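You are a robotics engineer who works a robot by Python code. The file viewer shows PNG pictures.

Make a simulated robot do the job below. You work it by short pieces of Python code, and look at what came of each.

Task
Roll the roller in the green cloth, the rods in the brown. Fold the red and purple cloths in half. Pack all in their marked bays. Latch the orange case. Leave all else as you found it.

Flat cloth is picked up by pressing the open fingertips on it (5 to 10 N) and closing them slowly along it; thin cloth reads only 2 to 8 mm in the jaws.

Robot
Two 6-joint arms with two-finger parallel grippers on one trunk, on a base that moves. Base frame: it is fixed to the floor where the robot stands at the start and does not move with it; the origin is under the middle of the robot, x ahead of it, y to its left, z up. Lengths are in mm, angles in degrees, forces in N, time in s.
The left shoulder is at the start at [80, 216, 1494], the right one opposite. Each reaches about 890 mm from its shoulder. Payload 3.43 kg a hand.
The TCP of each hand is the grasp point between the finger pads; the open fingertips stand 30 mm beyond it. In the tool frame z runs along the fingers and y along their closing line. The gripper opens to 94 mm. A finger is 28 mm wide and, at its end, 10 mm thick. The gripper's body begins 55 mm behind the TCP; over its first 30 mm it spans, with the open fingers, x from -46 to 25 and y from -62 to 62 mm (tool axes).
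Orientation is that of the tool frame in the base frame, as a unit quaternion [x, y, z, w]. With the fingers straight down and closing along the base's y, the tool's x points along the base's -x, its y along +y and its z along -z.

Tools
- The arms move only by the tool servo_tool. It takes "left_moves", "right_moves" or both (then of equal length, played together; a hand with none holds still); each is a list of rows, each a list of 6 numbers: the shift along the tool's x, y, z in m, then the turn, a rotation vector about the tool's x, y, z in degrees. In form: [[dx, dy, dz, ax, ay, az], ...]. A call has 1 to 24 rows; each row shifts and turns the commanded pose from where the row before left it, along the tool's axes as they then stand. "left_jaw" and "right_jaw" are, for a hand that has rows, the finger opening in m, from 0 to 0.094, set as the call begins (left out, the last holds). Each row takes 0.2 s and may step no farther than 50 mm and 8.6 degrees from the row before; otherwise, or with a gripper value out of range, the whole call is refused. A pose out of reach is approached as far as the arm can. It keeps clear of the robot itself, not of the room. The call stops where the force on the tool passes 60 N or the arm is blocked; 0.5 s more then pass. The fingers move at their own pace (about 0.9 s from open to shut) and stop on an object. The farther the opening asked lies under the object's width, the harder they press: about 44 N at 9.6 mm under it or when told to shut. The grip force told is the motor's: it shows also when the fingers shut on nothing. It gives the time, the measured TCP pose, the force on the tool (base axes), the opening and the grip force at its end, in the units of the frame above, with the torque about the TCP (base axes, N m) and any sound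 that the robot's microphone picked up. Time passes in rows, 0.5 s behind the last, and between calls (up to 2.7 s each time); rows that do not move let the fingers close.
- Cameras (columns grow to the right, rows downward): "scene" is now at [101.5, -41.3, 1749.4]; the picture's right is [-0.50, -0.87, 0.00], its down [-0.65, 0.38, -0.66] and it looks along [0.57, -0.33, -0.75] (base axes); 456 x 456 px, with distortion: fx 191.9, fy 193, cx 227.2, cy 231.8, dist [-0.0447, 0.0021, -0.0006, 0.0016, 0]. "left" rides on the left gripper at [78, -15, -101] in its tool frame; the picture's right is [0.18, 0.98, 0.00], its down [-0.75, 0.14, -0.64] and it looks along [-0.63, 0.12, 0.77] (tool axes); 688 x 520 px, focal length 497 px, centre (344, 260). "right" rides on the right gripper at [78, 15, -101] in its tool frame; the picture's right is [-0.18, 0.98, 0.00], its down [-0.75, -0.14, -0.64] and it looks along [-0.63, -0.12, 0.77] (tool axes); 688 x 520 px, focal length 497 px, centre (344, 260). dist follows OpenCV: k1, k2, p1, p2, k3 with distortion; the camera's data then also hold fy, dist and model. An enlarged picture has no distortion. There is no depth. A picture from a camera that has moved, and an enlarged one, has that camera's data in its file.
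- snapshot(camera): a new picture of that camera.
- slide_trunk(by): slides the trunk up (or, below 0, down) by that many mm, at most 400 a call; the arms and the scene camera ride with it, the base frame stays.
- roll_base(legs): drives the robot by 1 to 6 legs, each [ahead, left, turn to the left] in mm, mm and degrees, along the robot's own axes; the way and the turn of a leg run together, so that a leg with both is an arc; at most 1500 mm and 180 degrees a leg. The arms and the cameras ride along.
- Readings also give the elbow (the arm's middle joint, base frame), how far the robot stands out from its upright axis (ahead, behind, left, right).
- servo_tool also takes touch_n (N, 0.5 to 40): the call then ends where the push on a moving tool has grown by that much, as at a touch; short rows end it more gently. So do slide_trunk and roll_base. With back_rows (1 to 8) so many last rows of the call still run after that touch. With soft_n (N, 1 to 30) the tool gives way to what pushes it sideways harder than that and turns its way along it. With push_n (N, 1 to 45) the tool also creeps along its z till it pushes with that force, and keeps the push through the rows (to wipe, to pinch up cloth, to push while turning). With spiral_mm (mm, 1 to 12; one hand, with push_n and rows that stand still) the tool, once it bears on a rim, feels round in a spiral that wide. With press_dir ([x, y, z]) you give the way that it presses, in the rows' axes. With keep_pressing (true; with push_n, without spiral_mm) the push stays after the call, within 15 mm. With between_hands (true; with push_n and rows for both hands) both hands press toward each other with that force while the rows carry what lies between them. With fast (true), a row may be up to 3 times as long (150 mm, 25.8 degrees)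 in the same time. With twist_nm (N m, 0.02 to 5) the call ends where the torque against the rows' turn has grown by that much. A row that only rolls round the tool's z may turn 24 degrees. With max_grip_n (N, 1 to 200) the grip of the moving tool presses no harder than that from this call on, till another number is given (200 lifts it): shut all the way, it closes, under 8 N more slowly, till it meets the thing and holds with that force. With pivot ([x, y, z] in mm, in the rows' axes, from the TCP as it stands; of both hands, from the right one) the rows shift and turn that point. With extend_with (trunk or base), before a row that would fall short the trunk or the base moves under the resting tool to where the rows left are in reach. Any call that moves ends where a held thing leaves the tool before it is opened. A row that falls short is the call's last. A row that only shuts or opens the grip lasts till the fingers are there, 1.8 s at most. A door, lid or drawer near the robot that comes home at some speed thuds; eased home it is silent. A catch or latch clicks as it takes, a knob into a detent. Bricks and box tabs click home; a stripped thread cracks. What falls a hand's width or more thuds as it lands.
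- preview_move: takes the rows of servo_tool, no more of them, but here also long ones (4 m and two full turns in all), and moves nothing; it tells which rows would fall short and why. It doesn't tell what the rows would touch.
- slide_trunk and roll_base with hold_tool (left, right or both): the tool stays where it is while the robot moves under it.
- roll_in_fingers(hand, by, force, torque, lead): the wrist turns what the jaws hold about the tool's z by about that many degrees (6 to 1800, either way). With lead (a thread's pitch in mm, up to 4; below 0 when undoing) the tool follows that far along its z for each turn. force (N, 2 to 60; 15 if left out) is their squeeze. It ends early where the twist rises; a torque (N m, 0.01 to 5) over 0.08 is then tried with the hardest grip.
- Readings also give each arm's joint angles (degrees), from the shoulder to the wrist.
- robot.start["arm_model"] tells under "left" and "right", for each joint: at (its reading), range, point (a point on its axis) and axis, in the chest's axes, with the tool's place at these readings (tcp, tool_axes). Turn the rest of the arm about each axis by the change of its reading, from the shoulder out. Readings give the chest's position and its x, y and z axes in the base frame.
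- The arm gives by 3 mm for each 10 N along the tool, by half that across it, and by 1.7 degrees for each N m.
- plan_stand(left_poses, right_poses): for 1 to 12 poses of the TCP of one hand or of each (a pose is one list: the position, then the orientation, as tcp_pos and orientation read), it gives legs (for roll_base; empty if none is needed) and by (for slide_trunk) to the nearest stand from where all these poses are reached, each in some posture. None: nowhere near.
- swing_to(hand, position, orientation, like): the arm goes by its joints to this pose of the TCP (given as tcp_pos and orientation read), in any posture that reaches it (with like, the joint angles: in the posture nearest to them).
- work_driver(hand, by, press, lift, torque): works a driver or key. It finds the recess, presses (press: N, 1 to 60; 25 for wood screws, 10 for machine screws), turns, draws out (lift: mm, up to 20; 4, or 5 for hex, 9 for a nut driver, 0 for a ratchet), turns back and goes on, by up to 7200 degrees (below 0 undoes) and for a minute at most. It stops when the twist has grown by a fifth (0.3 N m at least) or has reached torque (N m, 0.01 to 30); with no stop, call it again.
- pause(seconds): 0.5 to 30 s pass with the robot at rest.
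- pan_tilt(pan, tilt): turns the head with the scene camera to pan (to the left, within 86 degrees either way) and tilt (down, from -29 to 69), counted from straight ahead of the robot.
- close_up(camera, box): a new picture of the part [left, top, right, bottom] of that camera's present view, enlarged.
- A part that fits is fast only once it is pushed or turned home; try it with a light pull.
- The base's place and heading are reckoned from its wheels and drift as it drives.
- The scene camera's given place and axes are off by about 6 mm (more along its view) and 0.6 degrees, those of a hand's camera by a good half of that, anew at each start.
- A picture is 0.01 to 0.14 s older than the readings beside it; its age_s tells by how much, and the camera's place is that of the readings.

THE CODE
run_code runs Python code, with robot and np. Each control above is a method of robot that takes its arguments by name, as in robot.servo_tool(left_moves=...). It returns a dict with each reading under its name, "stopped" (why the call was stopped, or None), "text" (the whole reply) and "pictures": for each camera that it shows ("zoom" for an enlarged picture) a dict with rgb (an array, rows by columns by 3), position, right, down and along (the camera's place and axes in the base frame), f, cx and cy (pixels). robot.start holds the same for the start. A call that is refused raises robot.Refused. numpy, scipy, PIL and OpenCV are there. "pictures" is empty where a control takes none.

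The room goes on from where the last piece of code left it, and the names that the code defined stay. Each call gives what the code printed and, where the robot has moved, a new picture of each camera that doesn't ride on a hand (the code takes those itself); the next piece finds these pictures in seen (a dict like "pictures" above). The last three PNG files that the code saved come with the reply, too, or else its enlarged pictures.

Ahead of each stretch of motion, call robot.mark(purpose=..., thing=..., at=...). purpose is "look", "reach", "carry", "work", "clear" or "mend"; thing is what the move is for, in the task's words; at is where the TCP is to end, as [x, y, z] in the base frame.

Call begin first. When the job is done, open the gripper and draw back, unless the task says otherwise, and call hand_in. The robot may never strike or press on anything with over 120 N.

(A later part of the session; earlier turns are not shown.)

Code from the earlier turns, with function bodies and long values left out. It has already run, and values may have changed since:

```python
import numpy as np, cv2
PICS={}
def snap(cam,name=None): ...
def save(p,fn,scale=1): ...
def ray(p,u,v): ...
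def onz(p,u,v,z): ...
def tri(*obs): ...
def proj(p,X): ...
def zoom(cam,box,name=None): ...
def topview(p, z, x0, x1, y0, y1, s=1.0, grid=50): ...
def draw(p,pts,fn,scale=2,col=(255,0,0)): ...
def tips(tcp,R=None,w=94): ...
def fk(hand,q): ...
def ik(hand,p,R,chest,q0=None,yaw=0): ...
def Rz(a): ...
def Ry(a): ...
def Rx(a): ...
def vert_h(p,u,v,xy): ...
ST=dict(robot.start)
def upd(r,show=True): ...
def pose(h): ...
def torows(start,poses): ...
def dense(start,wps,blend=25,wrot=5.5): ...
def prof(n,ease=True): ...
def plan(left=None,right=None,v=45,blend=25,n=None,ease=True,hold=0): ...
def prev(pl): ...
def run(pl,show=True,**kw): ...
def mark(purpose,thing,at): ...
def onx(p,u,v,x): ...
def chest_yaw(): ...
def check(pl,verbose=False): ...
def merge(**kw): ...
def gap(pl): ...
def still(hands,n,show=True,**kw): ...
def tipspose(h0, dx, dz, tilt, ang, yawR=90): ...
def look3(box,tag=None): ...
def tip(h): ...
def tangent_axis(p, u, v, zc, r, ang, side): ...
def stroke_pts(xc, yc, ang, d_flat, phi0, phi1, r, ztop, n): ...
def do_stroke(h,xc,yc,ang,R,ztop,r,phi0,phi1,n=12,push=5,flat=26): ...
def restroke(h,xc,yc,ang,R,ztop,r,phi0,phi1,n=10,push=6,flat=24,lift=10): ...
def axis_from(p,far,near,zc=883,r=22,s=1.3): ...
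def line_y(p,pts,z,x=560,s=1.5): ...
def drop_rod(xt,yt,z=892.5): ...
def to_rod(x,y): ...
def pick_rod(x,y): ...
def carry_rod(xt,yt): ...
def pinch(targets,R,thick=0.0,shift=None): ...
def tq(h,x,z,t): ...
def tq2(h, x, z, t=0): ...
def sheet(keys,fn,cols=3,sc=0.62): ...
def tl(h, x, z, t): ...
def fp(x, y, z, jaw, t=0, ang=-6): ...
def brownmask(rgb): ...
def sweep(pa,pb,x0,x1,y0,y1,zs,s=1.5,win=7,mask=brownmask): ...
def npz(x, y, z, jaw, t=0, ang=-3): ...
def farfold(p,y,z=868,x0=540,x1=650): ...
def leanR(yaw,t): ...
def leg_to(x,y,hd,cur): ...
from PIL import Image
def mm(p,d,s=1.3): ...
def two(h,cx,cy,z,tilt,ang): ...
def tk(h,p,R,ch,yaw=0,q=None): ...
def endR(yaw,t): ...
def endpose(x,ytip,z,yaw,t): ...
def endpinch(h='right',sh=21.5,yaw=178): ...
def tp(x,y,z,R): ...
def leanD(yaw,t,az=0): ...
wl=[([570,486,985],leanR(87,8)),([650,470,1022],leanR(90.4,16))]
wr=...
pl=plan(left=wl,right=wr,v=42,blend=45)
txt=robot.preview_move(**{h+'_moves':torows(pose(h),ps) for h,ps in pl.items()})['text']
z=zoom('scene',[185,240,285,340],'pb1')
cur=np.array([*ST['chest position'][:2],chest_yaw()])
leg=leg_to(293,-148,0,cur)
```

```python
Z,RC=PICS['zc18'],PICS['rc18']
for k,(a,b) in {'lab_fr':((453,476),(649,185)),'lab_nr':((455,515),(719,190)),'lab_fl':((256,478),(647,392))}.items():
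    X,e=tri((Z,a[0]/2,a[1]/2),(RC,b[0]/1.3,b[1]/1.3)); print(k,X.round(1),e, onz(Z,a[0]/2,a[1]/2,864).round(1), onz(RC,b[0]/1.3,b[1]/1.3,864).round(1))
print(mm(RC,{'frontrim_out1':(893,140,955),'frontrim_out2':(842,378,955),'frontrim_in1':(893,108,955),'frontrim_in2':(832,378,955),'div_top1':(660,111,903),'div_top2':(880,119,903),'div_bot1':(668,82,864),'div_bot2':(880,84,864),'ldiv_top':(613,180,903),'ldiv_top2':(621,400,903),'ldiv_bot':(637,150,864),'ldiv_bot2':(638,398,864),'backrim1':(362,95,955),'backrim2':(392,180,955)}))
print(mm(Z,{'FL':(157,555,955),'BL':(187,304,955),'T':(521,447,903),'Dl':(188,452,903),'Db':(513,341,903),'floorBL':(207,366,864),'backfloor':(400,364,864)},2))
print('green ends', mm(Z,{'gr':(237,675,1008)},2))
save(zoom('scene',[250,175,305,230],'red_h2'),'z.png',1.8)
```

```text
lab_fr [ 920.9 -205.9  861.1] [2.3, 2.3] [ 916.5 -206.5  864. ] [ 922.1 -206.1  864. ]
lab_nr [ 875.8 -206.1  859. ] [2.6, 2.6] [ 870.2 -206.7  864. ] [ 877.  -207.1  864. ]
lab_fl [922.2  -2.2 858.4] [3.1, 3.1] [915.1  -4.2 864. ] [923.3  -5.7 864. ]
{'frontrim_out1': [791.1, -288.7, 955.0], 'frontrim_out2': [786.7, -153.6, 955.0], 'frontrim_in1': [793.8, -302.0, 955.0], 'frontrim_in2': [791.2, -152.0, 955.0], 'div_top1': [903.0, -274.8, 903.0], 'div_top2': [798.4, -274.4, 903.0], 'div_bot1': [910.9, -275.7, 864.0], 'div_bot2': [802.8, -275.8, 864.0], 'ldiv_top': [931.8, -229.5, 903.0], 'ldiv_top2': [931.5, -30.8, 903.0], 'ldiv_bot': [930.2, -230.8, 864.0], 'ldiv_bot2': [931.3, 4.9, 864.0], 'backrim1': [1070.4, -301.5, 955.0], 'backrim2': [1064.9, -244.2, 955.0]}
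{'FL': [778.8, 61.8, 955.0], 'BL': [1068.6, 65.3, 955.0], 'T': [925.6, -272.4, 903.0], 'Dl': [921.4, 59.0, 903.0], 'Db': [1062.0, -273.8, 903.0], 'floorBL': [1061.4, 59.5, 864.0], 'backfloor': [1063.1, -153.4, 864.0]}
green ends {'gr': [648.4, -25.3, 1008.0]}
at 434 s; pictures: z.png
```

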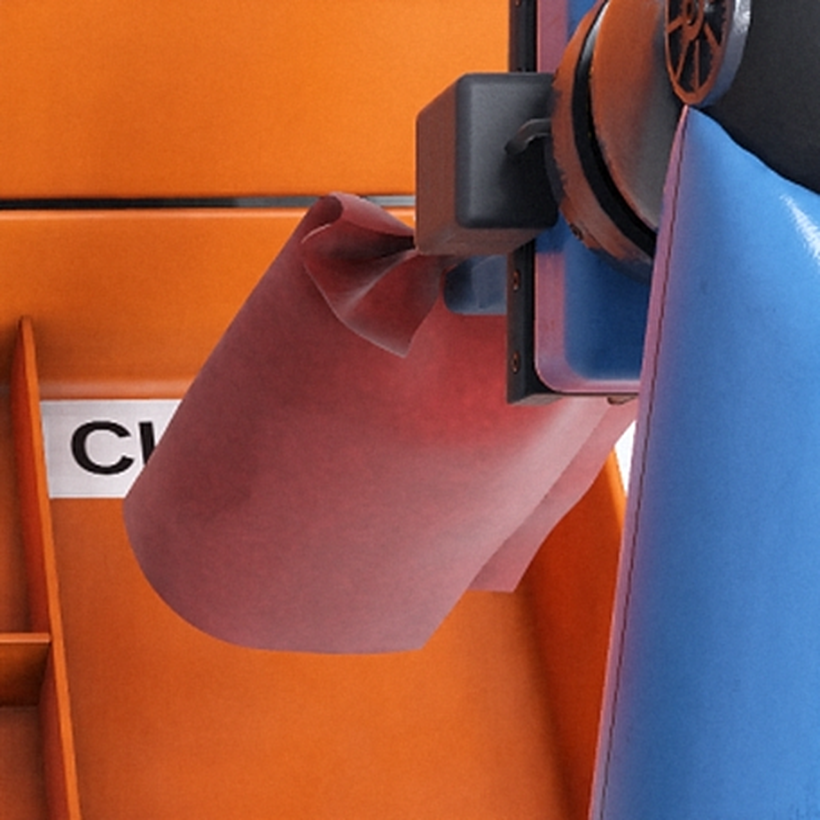

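```python
H=PICS['red_h2']; print(tip('right'))
print(mm(H,{'left':(125,520,977),'l2':(220,640,977),'near':(340,655,977),'rc1':(418,648,977),'rc2':(517,592,977)},1.8))
ch=np.array(ST['chest position'])
for x,z,t in [(1035,1075,20),(1040,1040,20),(1020,1020,20),(985,985,18),(940,935,14),(900,890,10),(885,875,8)]:
    print(x,z,t,tk('right',*tp(x,-355,z,leanR(90,t)),ch,chest_yaw()))
for t in (15,18,22):
  for x in (985,995):
    R=leanR(90.4,t); c=np.array([x,-105,889.]); p=c-15*R[:,2]
    print(t,x,p.round(),tk('left',p,R,ch,chest_yaw()))
```

```text
[ 873.1 -346.6 1152.4]
{'left': [920.1, -286.5, 977.0], 'l2': [874.9, -311.4, 977.0], 'near': [869.3, -347.2, 977.0], 'rc1': [871.7, -371.2, 977.0], 'rc2': [892.2, -404.4, 977.0]}
1035 1075 20 ([0, 43, 0, 69, 0, -92, -90], 0.0, [647.0, -353.0, 1211.0])
1040 1040 20 ([0, 42, 0, 64, 0, -86, -90], 0.0, [644.0, -353.0, 1208.0])
1020 1020 20 ([0, 38, 0, 68, 0, -86, -90], 0.0, [624.0, -353.0, 1187.0])
985 985 18 ([0, 32, 0, 73, 0, -87, -90], 0.0, [596.0, -353.0, 1163.0])
940 935 14 ([0, 26, 0, 75, 0, -87, -90], 0.0, [564.0, -353.0, 1141.0])
900 890 10 ([0, 22, 0, 74, 0, -86, -90], 0.0, [540.0, -353.0, 1127.0])
885 875 8 ([0, 20, 0, 73, 0, -86, -90], 0.0, [533.0, -353.0, 1123.0])
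15 985 [ 981. -105.  903.] ([-18, 48, 0, 25, -6, -58, 111], 0.0, [652.0, -13.0, 1233.0])
15 995 [ 991. -105.  903.] ([-18, 54, 0, 12, -6, -51, 112], 3.5, [672.0, -18.0, 1265.0])
18 985 [ 980. -105.  903.] ([-19, 43, 0, 33, -7, -59, 112], 0.0, [634.0, -9.0, 1210.0])
18 995 [ 990. -105.  903.] ([-18, 48, 0, 23, -7, -54, 112], 0.0, [653.0, -14.0, 1235.0])
22 985 [ 979. -105.  903.] ([-19, 39, 0, 40, -9, -58, 113], 0.0, [615.0, -5.0, 1190.0])
22 995 [ 989. -105.  903.] ([-19, 42, 0, 34, -9, -55, 113], 0.0, [630.0, -8.0, 1206.0])
at 434 s; pictures: none, as the robot has not moved
```

```python
RGp=leanR(90.4,18)
wr=[tp(x,y,z,leanR(90,t)) for x,y,z,t in [(985,-360,1140,26),(1028,-360,1085,21),(1040,-360,1048,20)]]
wl=[([800,10,1040],leanR(90.4,17)),([975,-105,1030],RGp),([980,-105,985],RGp)]
pl=plan(left=wl,right=wr,v=45,blend=35)
print(len(pl['left']),gap(pl)); check(pl)
mark('carry','red cloth and green cloth with roller',tp(888,-360,875,leanR(90,8))[0])
r=run(pl)
look3([170,150,310,290],'c19')
```

```text
12 185
left rows 12 ik worst 0.0 elbow min z 1086 end q [-19.  38.   0.  57.  -6. -78. 110.]
right rows 12 ik worst 0.0 elbow min z 1125 end q [  1.  43.   0.  65.   0. -87. -91.]
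t 437.3 stopped None
  left [979.7, -106.7, 985.2] F [0.5, -0.3, -2.4] w 43.9 g 17.8 q [-18.5, 38.1, 0.0, 57.3, -6.1, -78.6, 109.4]
  right [1029.9, -362.5, 1075.6] F [-0.4, 1.6, 1.4] w 6.1 g 35.0 q [0.5, 42.7, 0.0, 64.8, 0.3, -87.4, -90.4]
  > left joints allow a turn about the tool's z of: [280.0, -60.0]
  > right joints allow a turn about the tool's z of: [260.0, -80.0]
  base [294.5, -136.4, -0.4] chest [294.0, -138.8, 1449.9]
at 438 s; pictures: scene, r.png, l.png, z.png
```

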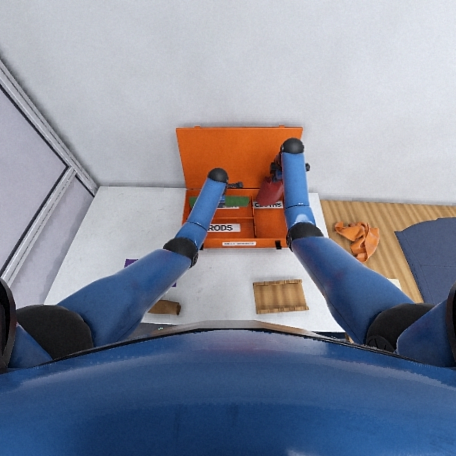

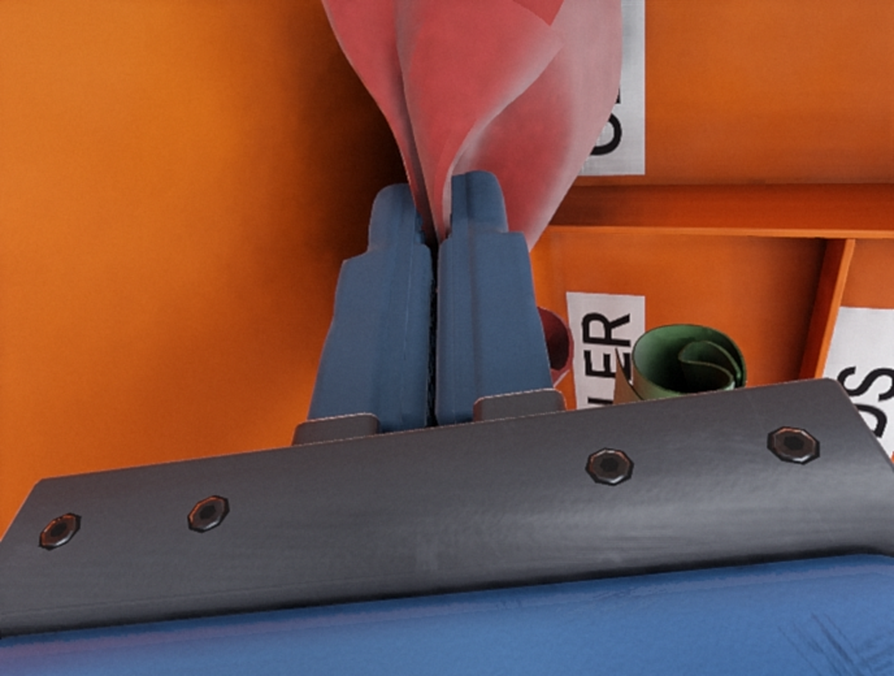

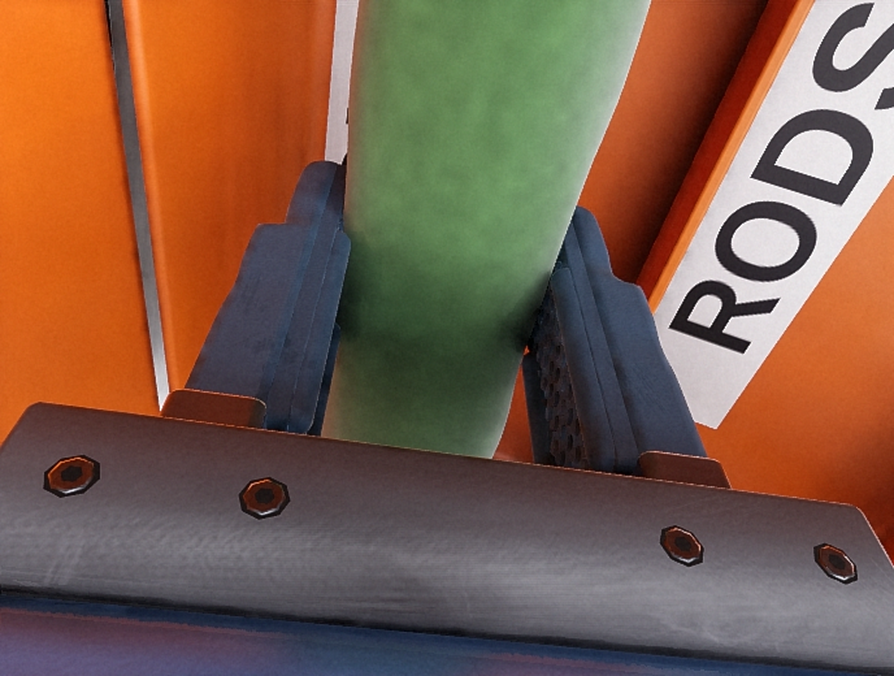

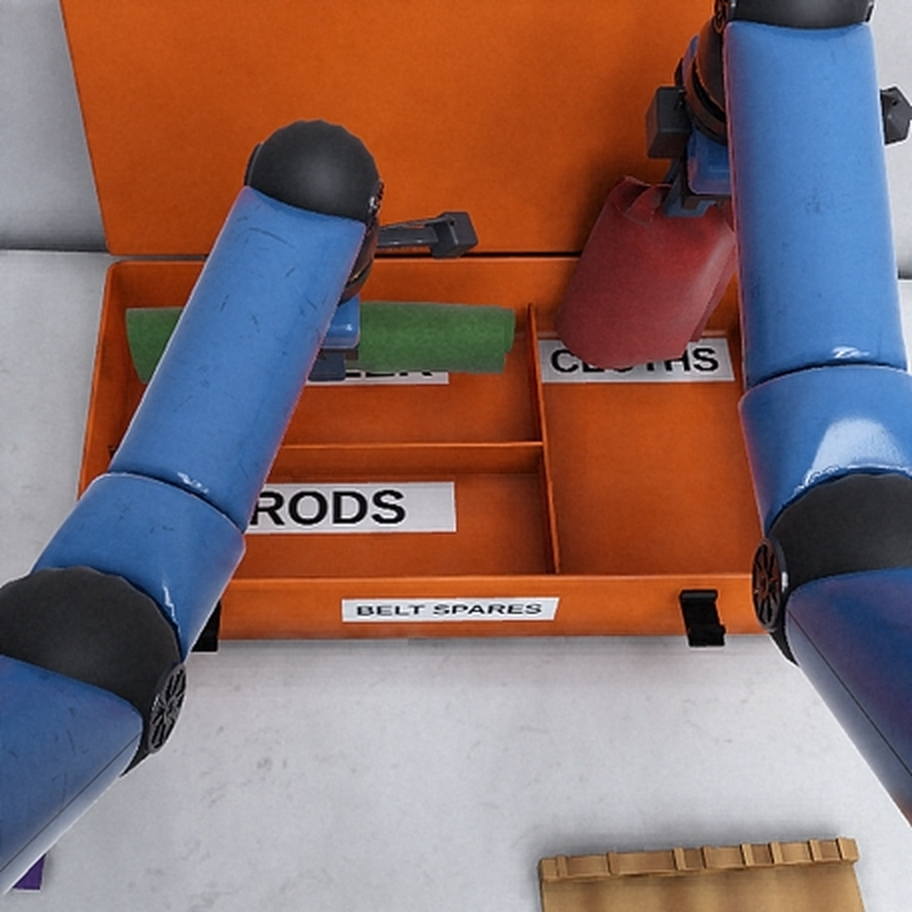

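```python
wr=[tp(x,-360,z,leanR(90,t)) for x,z,t in [(1034,1034,20),(1016,1016,20),(982,982,18),(940,935,14),(904,893,10),(888,875,8)]]
wl=[([978,-105,925],RGp)]
pl=plan(left=wl,right=wr,v=22,blend=15)
print(len(pl['left']),gap(pl)); check(pl)
r=run(pl)
look3([170,150,310,290],'c20')
```

```text
12 172
left rows 12 ik worst 0.0 elbow min z 1188 end q [-18.  39.   0.  44.  -6. -66. 111.]
right rows 12 ik worst 0.0 elbow min z 1125 end q [  0.  21.   0.  73.   0. -86. -91.]
t 440.5 stopped None
  left [978.0, -105.2, 925.0] F [1.4, 0.6, -3.7] w 43.9 g 17.2 q [-18.3, 39.2, 0.0, 44.4, -6.1, -66.3, 110.5]
  right [882.4, -360.1, 905.4] F [1.0, 0.0, 2.3] w 6.0 g 34.3 q [0.4, 20.6, 0.0, 73.4, 0.3, -85.9, -91.0]
  > left joints allow a turn about the tool's z of: [280.0, -60.0]
  > right joints allow a turn about the tool's z of: [260.0, -80.0]
  base [294.5, -136.4, -0.4] chest [293.6, -138.9, 1449.9]
at 440 s; pictures: scene, r.png, l.png, z.png
```

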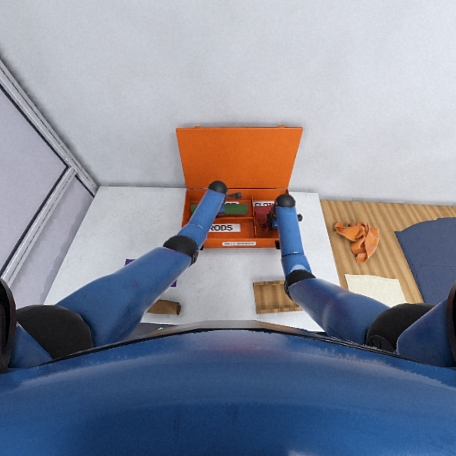

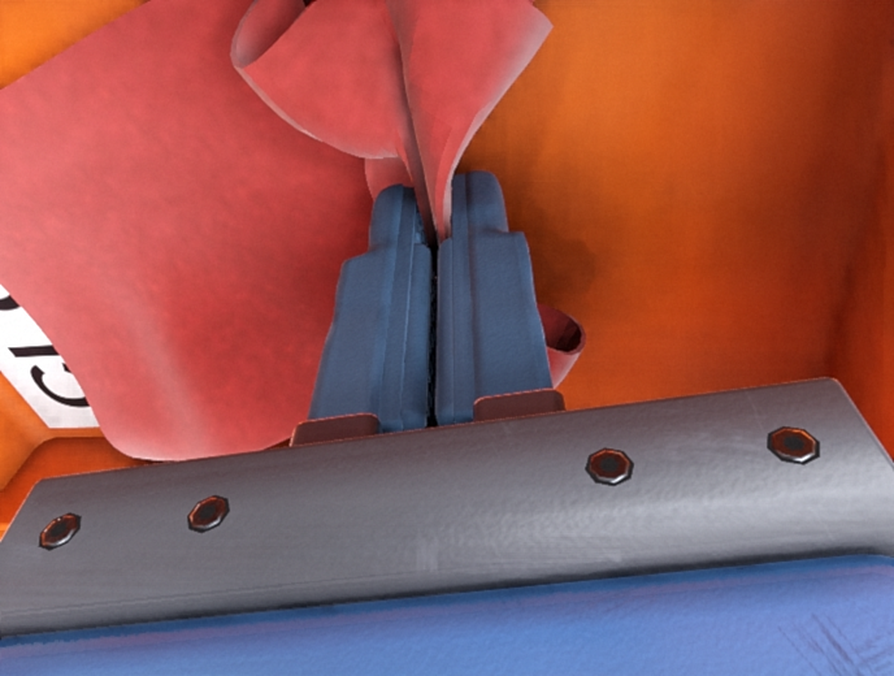

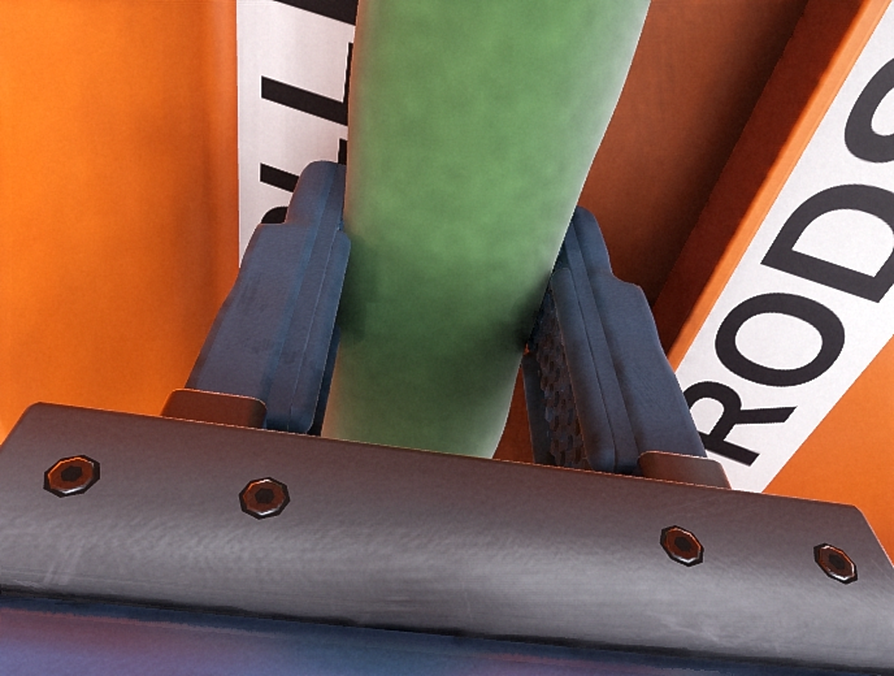

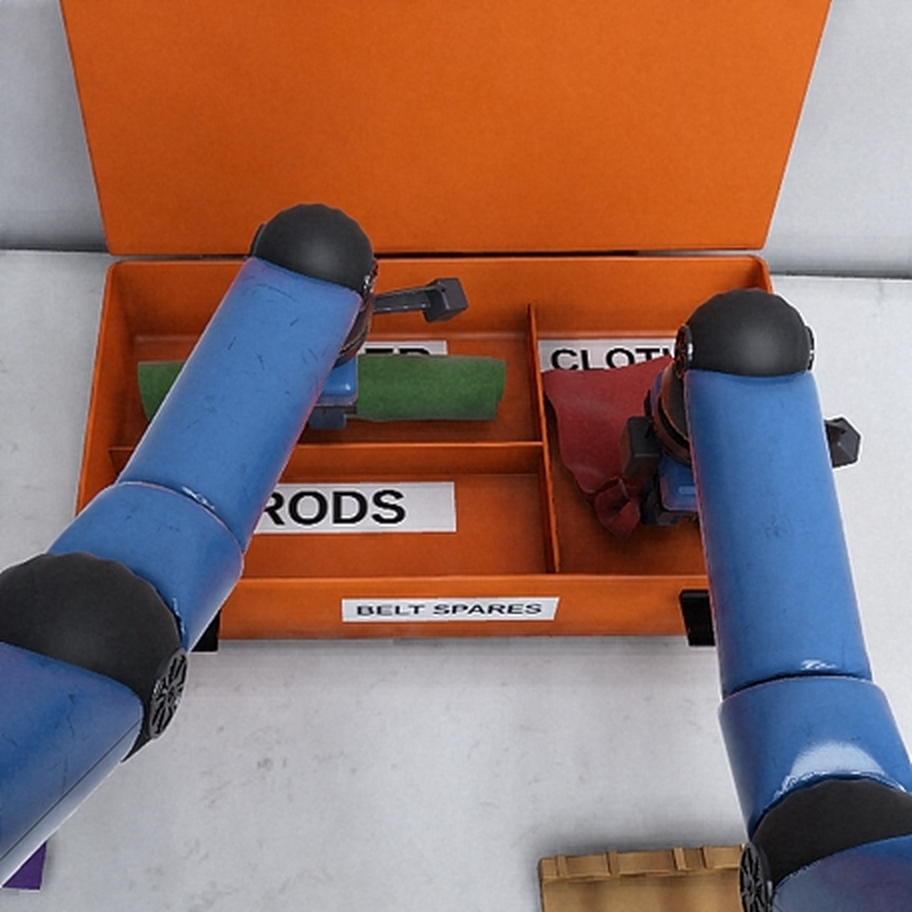

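```python
z=zoom('scene',[245,195,290,240],'red_b1'); save(z,'z.png',2)
z2=zoom('right',[0,130,260,400]); save(z2,'r.png',1.3)
print(mm(PICS['rc20'],{'h1':(0,285,866),'h2':(55,350,866),'h3':(100,430,866),'e1':(0,90,866),'e2':(150,0,866),'e3':(150,460,866),'e4':(290,445,866),'labnear':(48,427,864)}))
Image.fromarray(topview(z,866,780,1080,-460,-260,3,grid=25)).save('t.png')
```

```text
{'h1': [1029.3, -351.7, 866.0], 'h2': [1027.4, -325.0, 866.0], 'h3': [1034.2, -285.3, 866.0], 'e1': [988.6, -405.8, 866.0], 'e2': [941.0, -418.4, 866.0], 'e3': [1022.5, -267.7, 866.0], 'e4': [961.2, -275.6, 866.0], 'labnear': [1058.7, -285.3, 864.0]}
at 440 s; pictures: z.png, r.png, t.png
```

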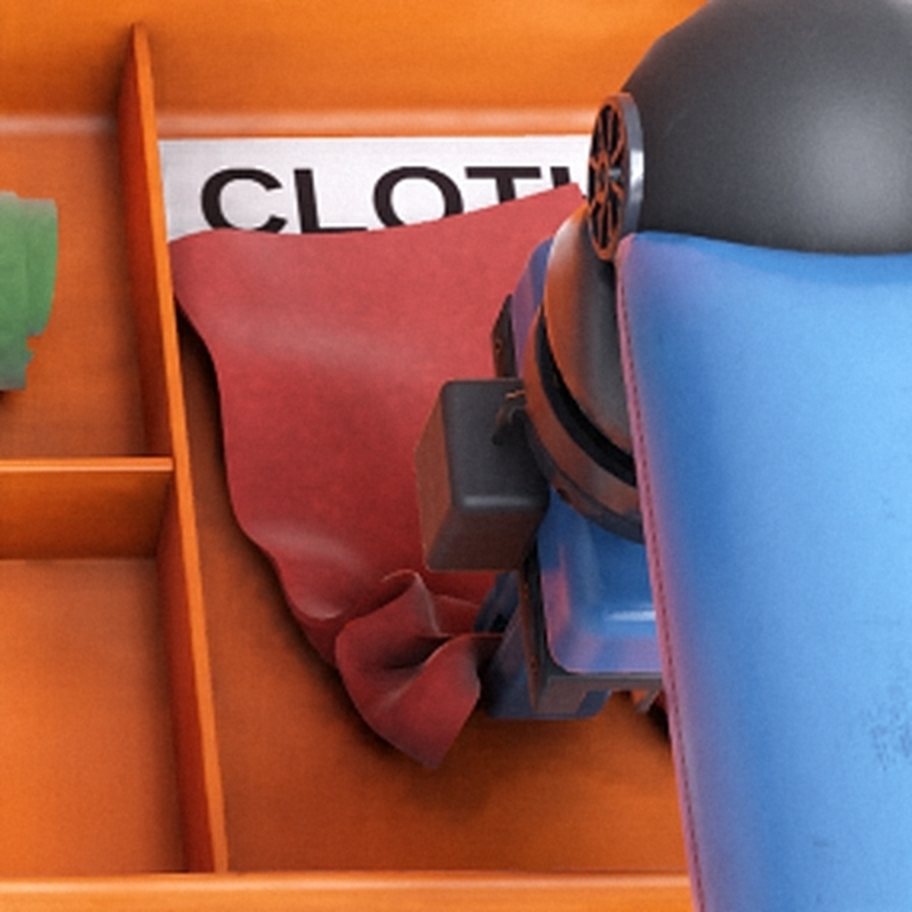

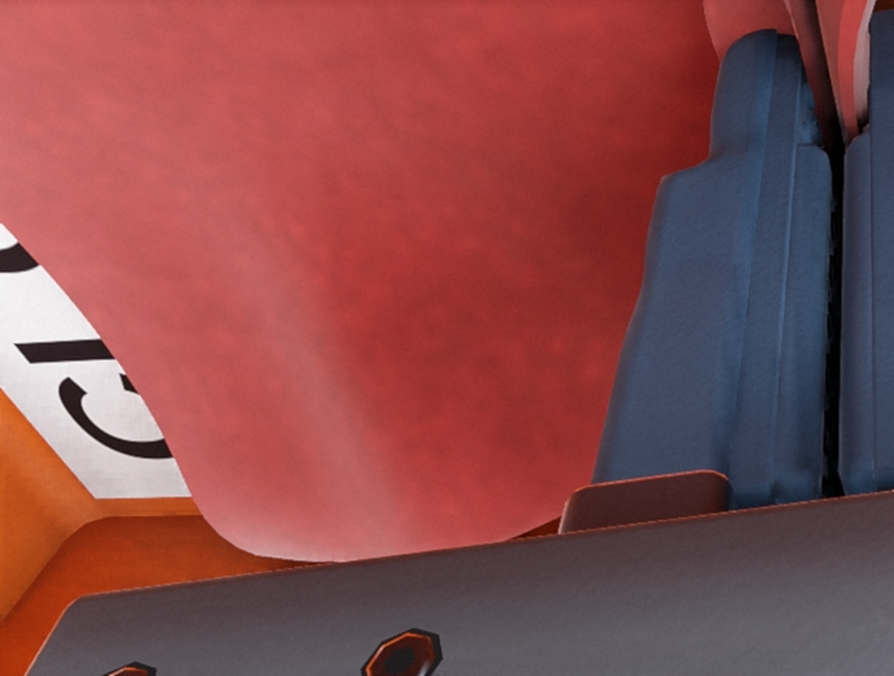

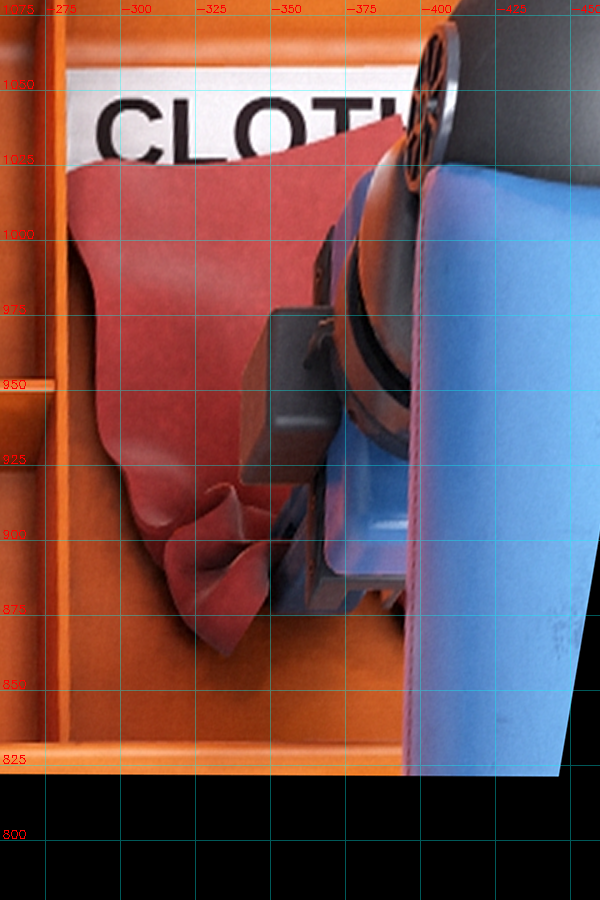

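```python
print('rc16',mm(PICS['rc16'],{'corner':(108,271,863),'hem':(40,100,863),'hem2':(0,22,863),'lift':(265,275,863)}))
print('rc15',mm(PICS['rc15'],{'corner':(0,460,863)}))
Image.fromarray(topview(PICS['zc14b'],862,650,850,340,670,2.4)).save('t.png')
save(PICS['zc19'],'a.png',2)
z=zoom('right',[20,270,170,400]); save(z,'r.png',1.3)
```

```text
rc16 {'corner': [697.8, 617.0, 863.0], 'hem': [764.9, 601.5, 863.0], 'hem2': [789.2, 598.8, 863.0], 'lift': [681.8, 556.1, 863.0]}
rc15 {'corner': [689.8, 629.2, 863.0]}
at 440 s; pictures: t.png, a.png, r.png
```

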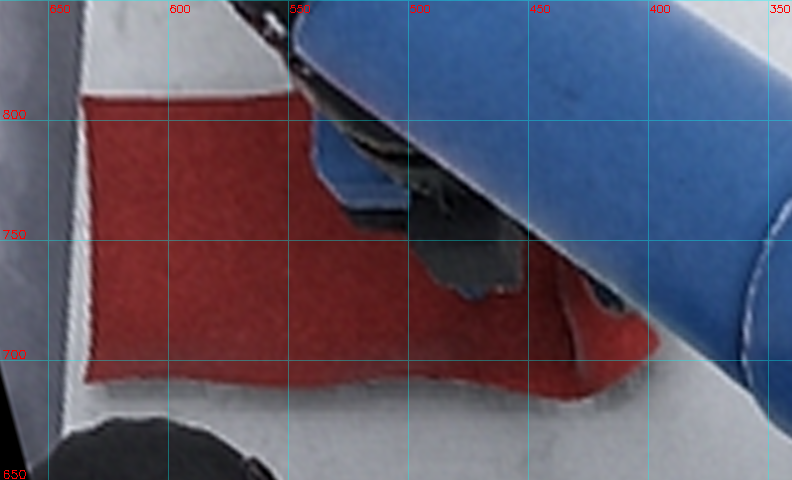

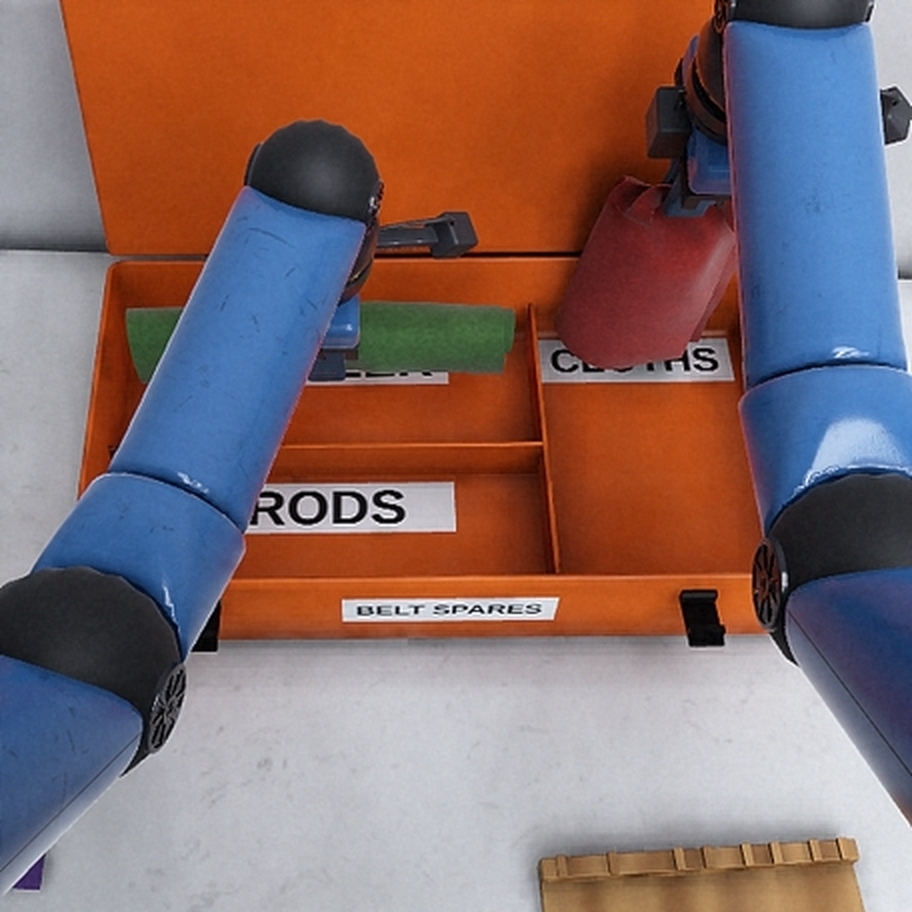

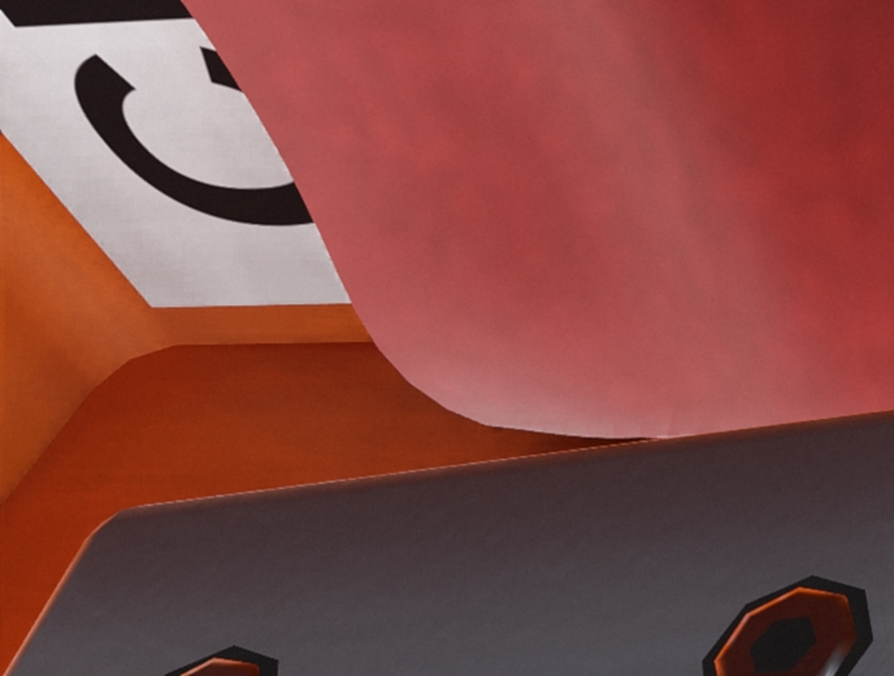

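```python
mark('carry','green cloth with roller',[990,-105,903])
R2=leanR(90.4,17)
pl=plan(left=[([988,-105,908],R2),([990,-105,897],R2)],n=6,ease=False,blend=5)
check(pl)
r=run(pl,touch_n=6)
r2=still(['left'],2,show=False); print(r2['left_force'], r2.get('left_mean force'))
save(zoom('scene',[185,190,265,235]),'z.png',2)
```

```text
left rows 6 ik worst 0.9 elbow min z 1199 end q [-18.  53.   0.  12.  -7. -49. 112.]
t 442.2 stopped stopped in row 6 (left hand): the force on the tool changed by as much as was asked; the commanded pose now lies on the row's line, as far along as the tool got
  left [988.0, -104.8, 907.3] F [-1.3, -0.3, -3.1] w 43.9 g 17.3 q [-17.8, 45.8, 0.0, 28.9, -6.0, -58.5, 110.9]
  right [883.0, -360.0, 905.5] F [0.9, -0.3, 2.2] w 6.0 g 34.4 q [0.4, 20.6, 0.0, 73.4, 0.3, -86.0, -91.0]
  > left joints allow a turn about the tool's z of: [280.0, -60.0]
  > stopped in row 6 (left hand): the force on the tool changed by as much as was asked; the commanded pose now lies on the row's line, as far along as the tool got
  base [294.6, -136.4, -0.4] chest [294.2, -138.9, 1449.9]
[-1.4, -1.6, -3.0] [-1.32, -1.17, -3.18]
at 443 s; pictures: scene, z.png
```

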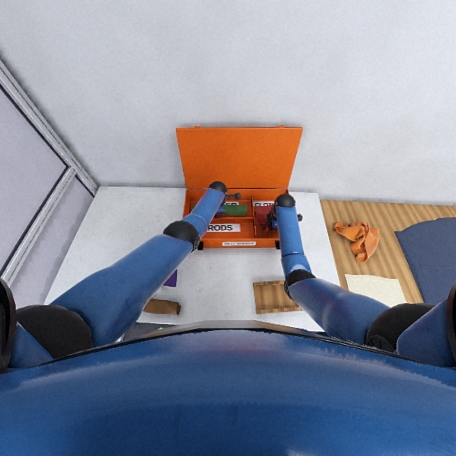

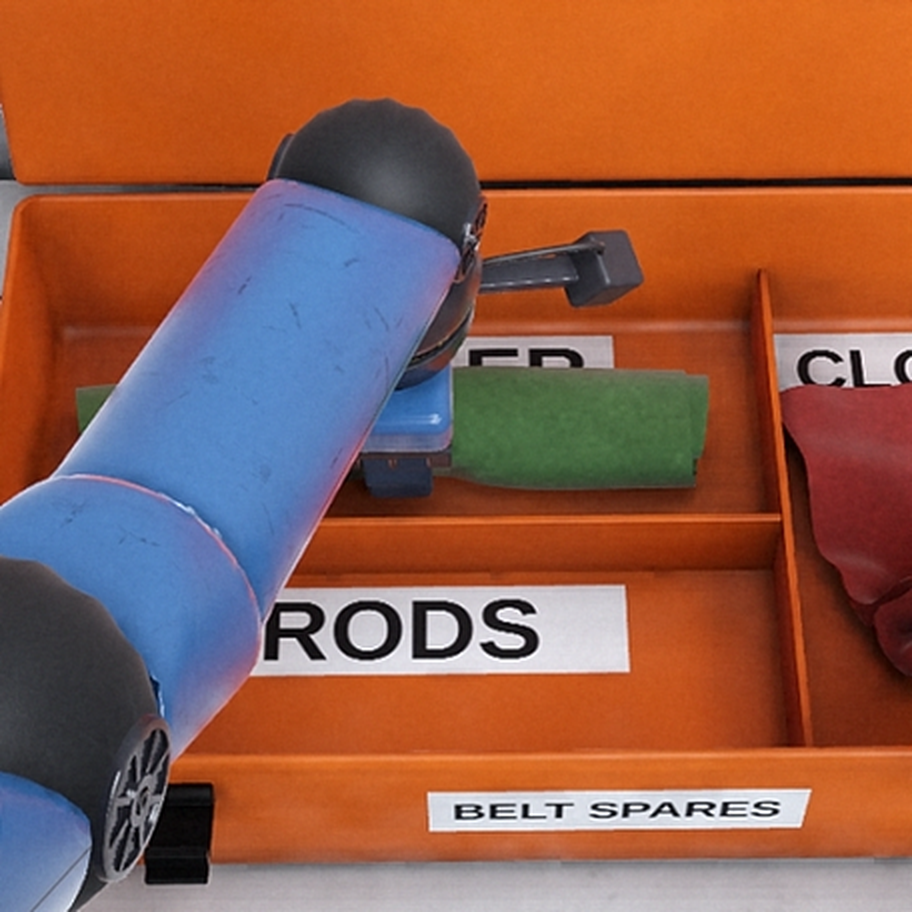

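```python
p,R=pose('left')
r=run({'left':[(p+np.array([0,0,-3.5]),R)]*2})
mark('clear','green cloth with roller',[950,-95,1010])
p,R=pose('left')
r=run({'left':[(p+np.array([0,0,dz]),R) for dz in (0,1,3)]},left_jaw=0.066)
save(snap('left','lc21'),'l.png',1.3)
```

```text
t 443.6 stopped None
  left [987.6, -104.2, 906.7] F [0.1, -1.2, 2.1] w 43.9 g 18.2 q [-17.8, 46.0, 0.0, 28.0, -6.1, -57.6, 110.9]
  right [881.9, -360.0, 906.2] F [0.7, 0.5, 1.6] w 6.0 g 34.1 q [0.4, 20.6, 0.0, 73.3, 0.3, -85.9, -91.0]
  > left joints allow a turn about the tool's z of: [280.0, -60.0]
  base [294.5, -136.4, -0.3] chest [292.3, -139.0, 1450.0]
t 446.7 stopped None
  left [988.5, -105.1, 906.5] F [-0.8, 1.3, -0.5] w 65.8 g 0.1 q [-17.9, 47.4, 0.0, 25.4, -6.2, -56.9, 111.4]
  right [882.1, -360.0, 906.0] F [0.5, 0.1, 1.2] w 6.0 g 34.1 q [0.4, 20.6, 0.0, 73.4, 0.3, -86.0, -91.0]
  > left joints allow a turn about the tool's z of: [280.0, -60.0]
  base [294.5, -136.4, -0.3] chest [292.7, -138.9, 1449.9]
at 447 s; pictures: scene, l.png
```

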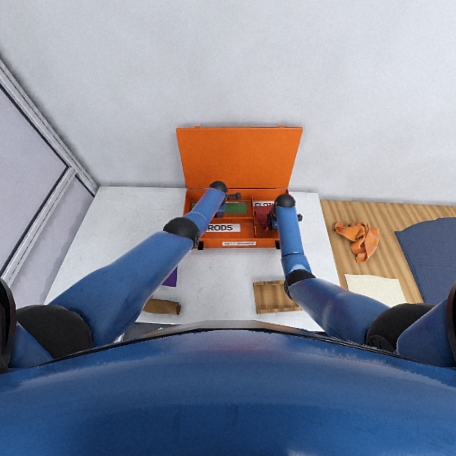

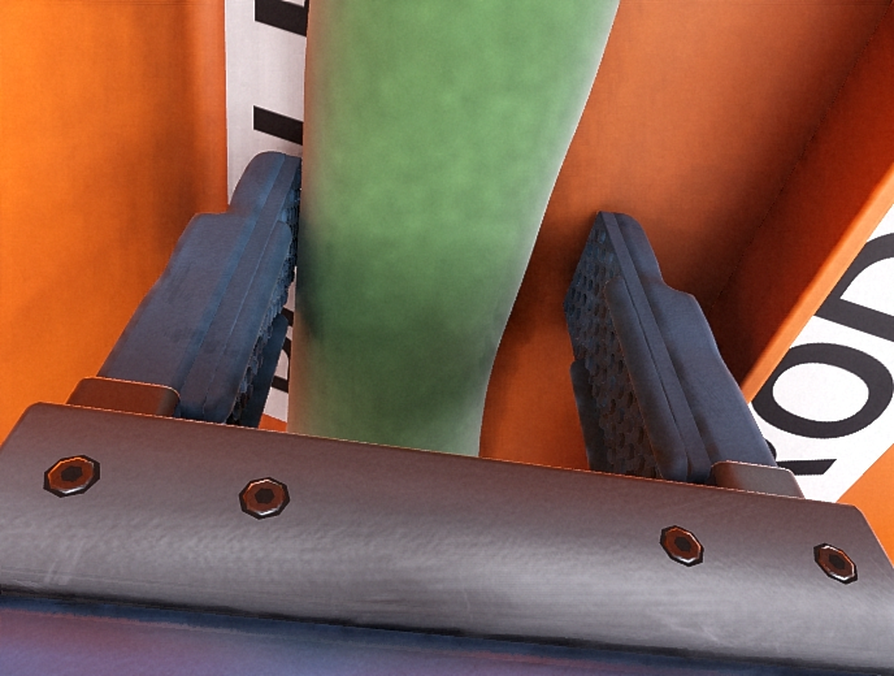

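```python
p,R=pose('left')
wl=[(p+np.array([1,0,45]),R),([960,-90,1015],leanR(90,17)),([800,10,1030],leanR(87,14))]
wr=[tp(x,-362,z,leanR(90,t)) for x,z,t in [(915,940,12),(985,1015,18),(1040,1052,22),(1060,1044,22)]]
pl=plan(left=wl,right=wr,v=32,blend=25)
print(len(pl['left']),gap(pl)); check(pl)
mark('mend','red cloth',tp(895,-362,878,leanR(90,8))[0])
r=run(pl)
look3([180,160,300,280],'c22')
```

```text
11 189
left rows 11 ik worst 0.0 elbow min z 1097 end q [  -9.    9.    0.  112.   -2. -107.   96.]
right rows 11 ik worst 0.0 elbow min z 1125 end q [  0.  45.   0.  59.   0. -82. -91.]
t 449.9 stopped None
  left [800.0, 9.4, 1030.3] F [-1.8, -1.4, -1.7] w 65.9 g 0.0 q [-9.5, 8.6, 0.0, 112.5, -1.8, -107.1, 95.8]
  right [1049.6, -361.7, 1071.2] F [-0.5, 2.4, 2.2] w 6.0 g 34.4 q [0.5, 45.4, 0.0, 58.4, 0.4, -82.0, -90.7]
  > left joints allow a turn about the tool's z of: [260.0, -70.0]
  > right joints allow a turn about the tool's z of: [260.0, -80.0]
  base [294.5, -136.4, -0.4] chest [293.3, -138.9, 1449.9]
at 450 s; pictures: scene, r.png, l.png, z.png
```

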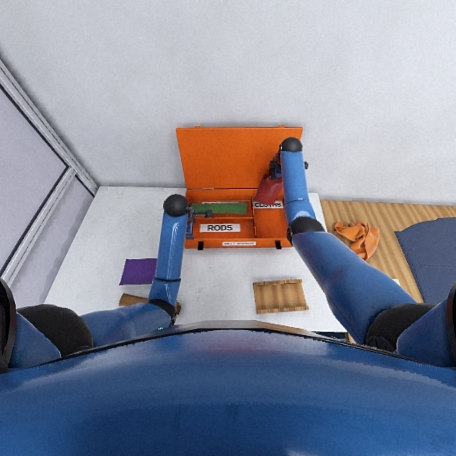

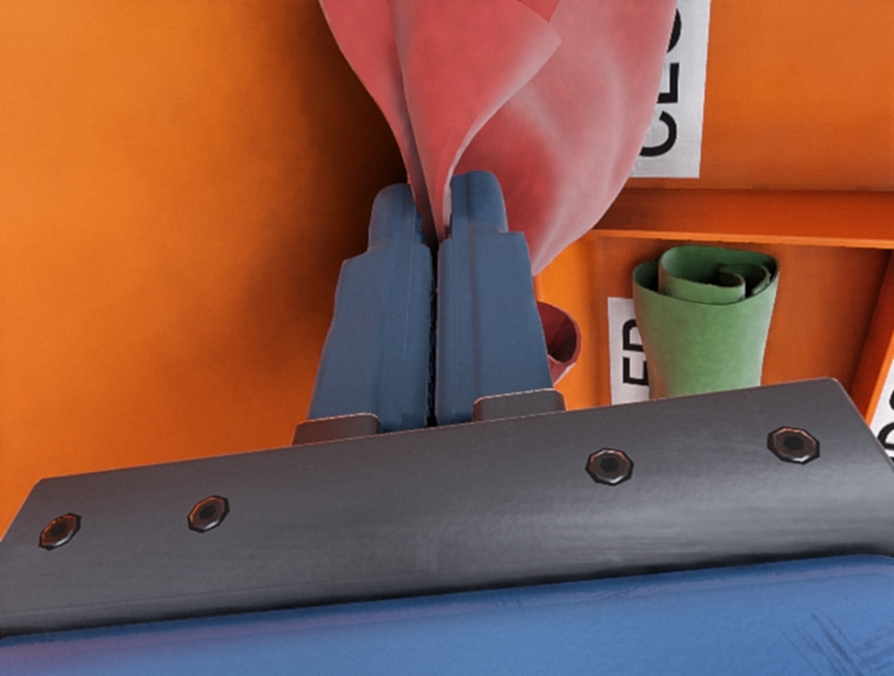

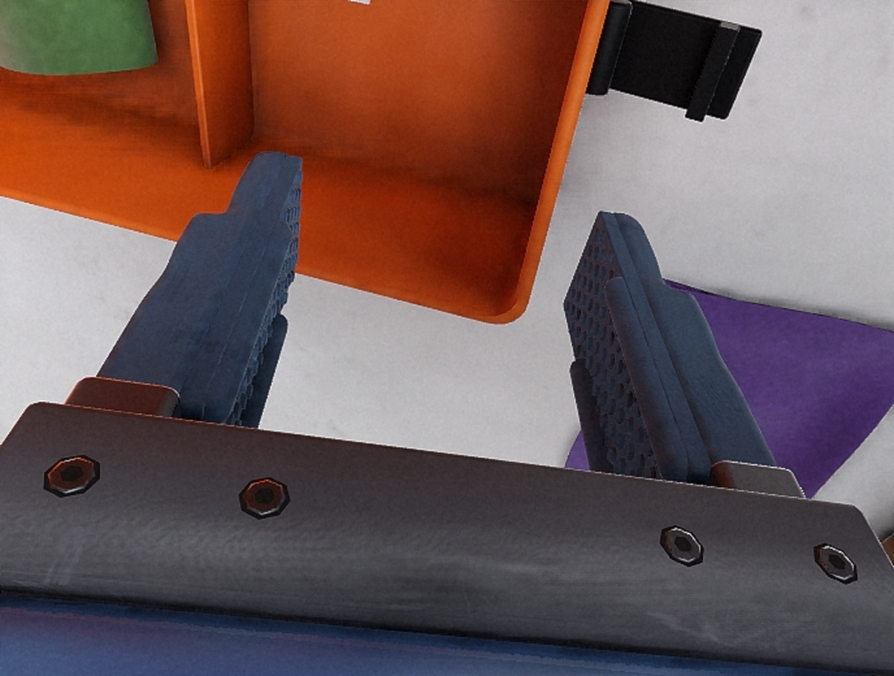

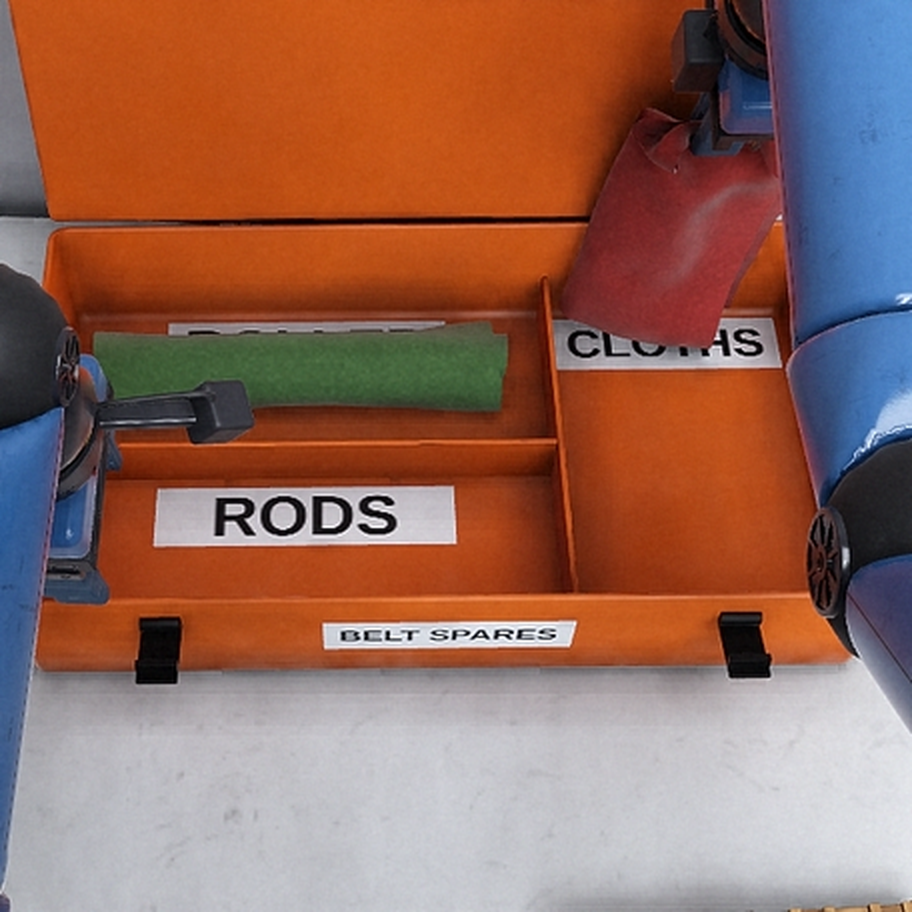

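```python
z=zoom('scene',[248,168,290,210],'red_h3'); save(z,'z.png',2)
print(mm(PICS['zc22'],{'L':(563,312,882),'M':(640,333,882),'R':(716,347,882)},2))
z=zoom('left',[430,0,610,130],'latchL_a'); save(z,'l.png',1.5)
z=zoom('scene',[274,237,286,252],'latchR_s'); save(z,'a.png',1.5)
```

```text
{'L': [1051.0, -288.0, 882.0], 'M': [1031.9, -341.0, 882.0], 'R': [1019.2, -393.1, 882.0]}
at 450 s; pictures: z.png, l.png, a.png
```

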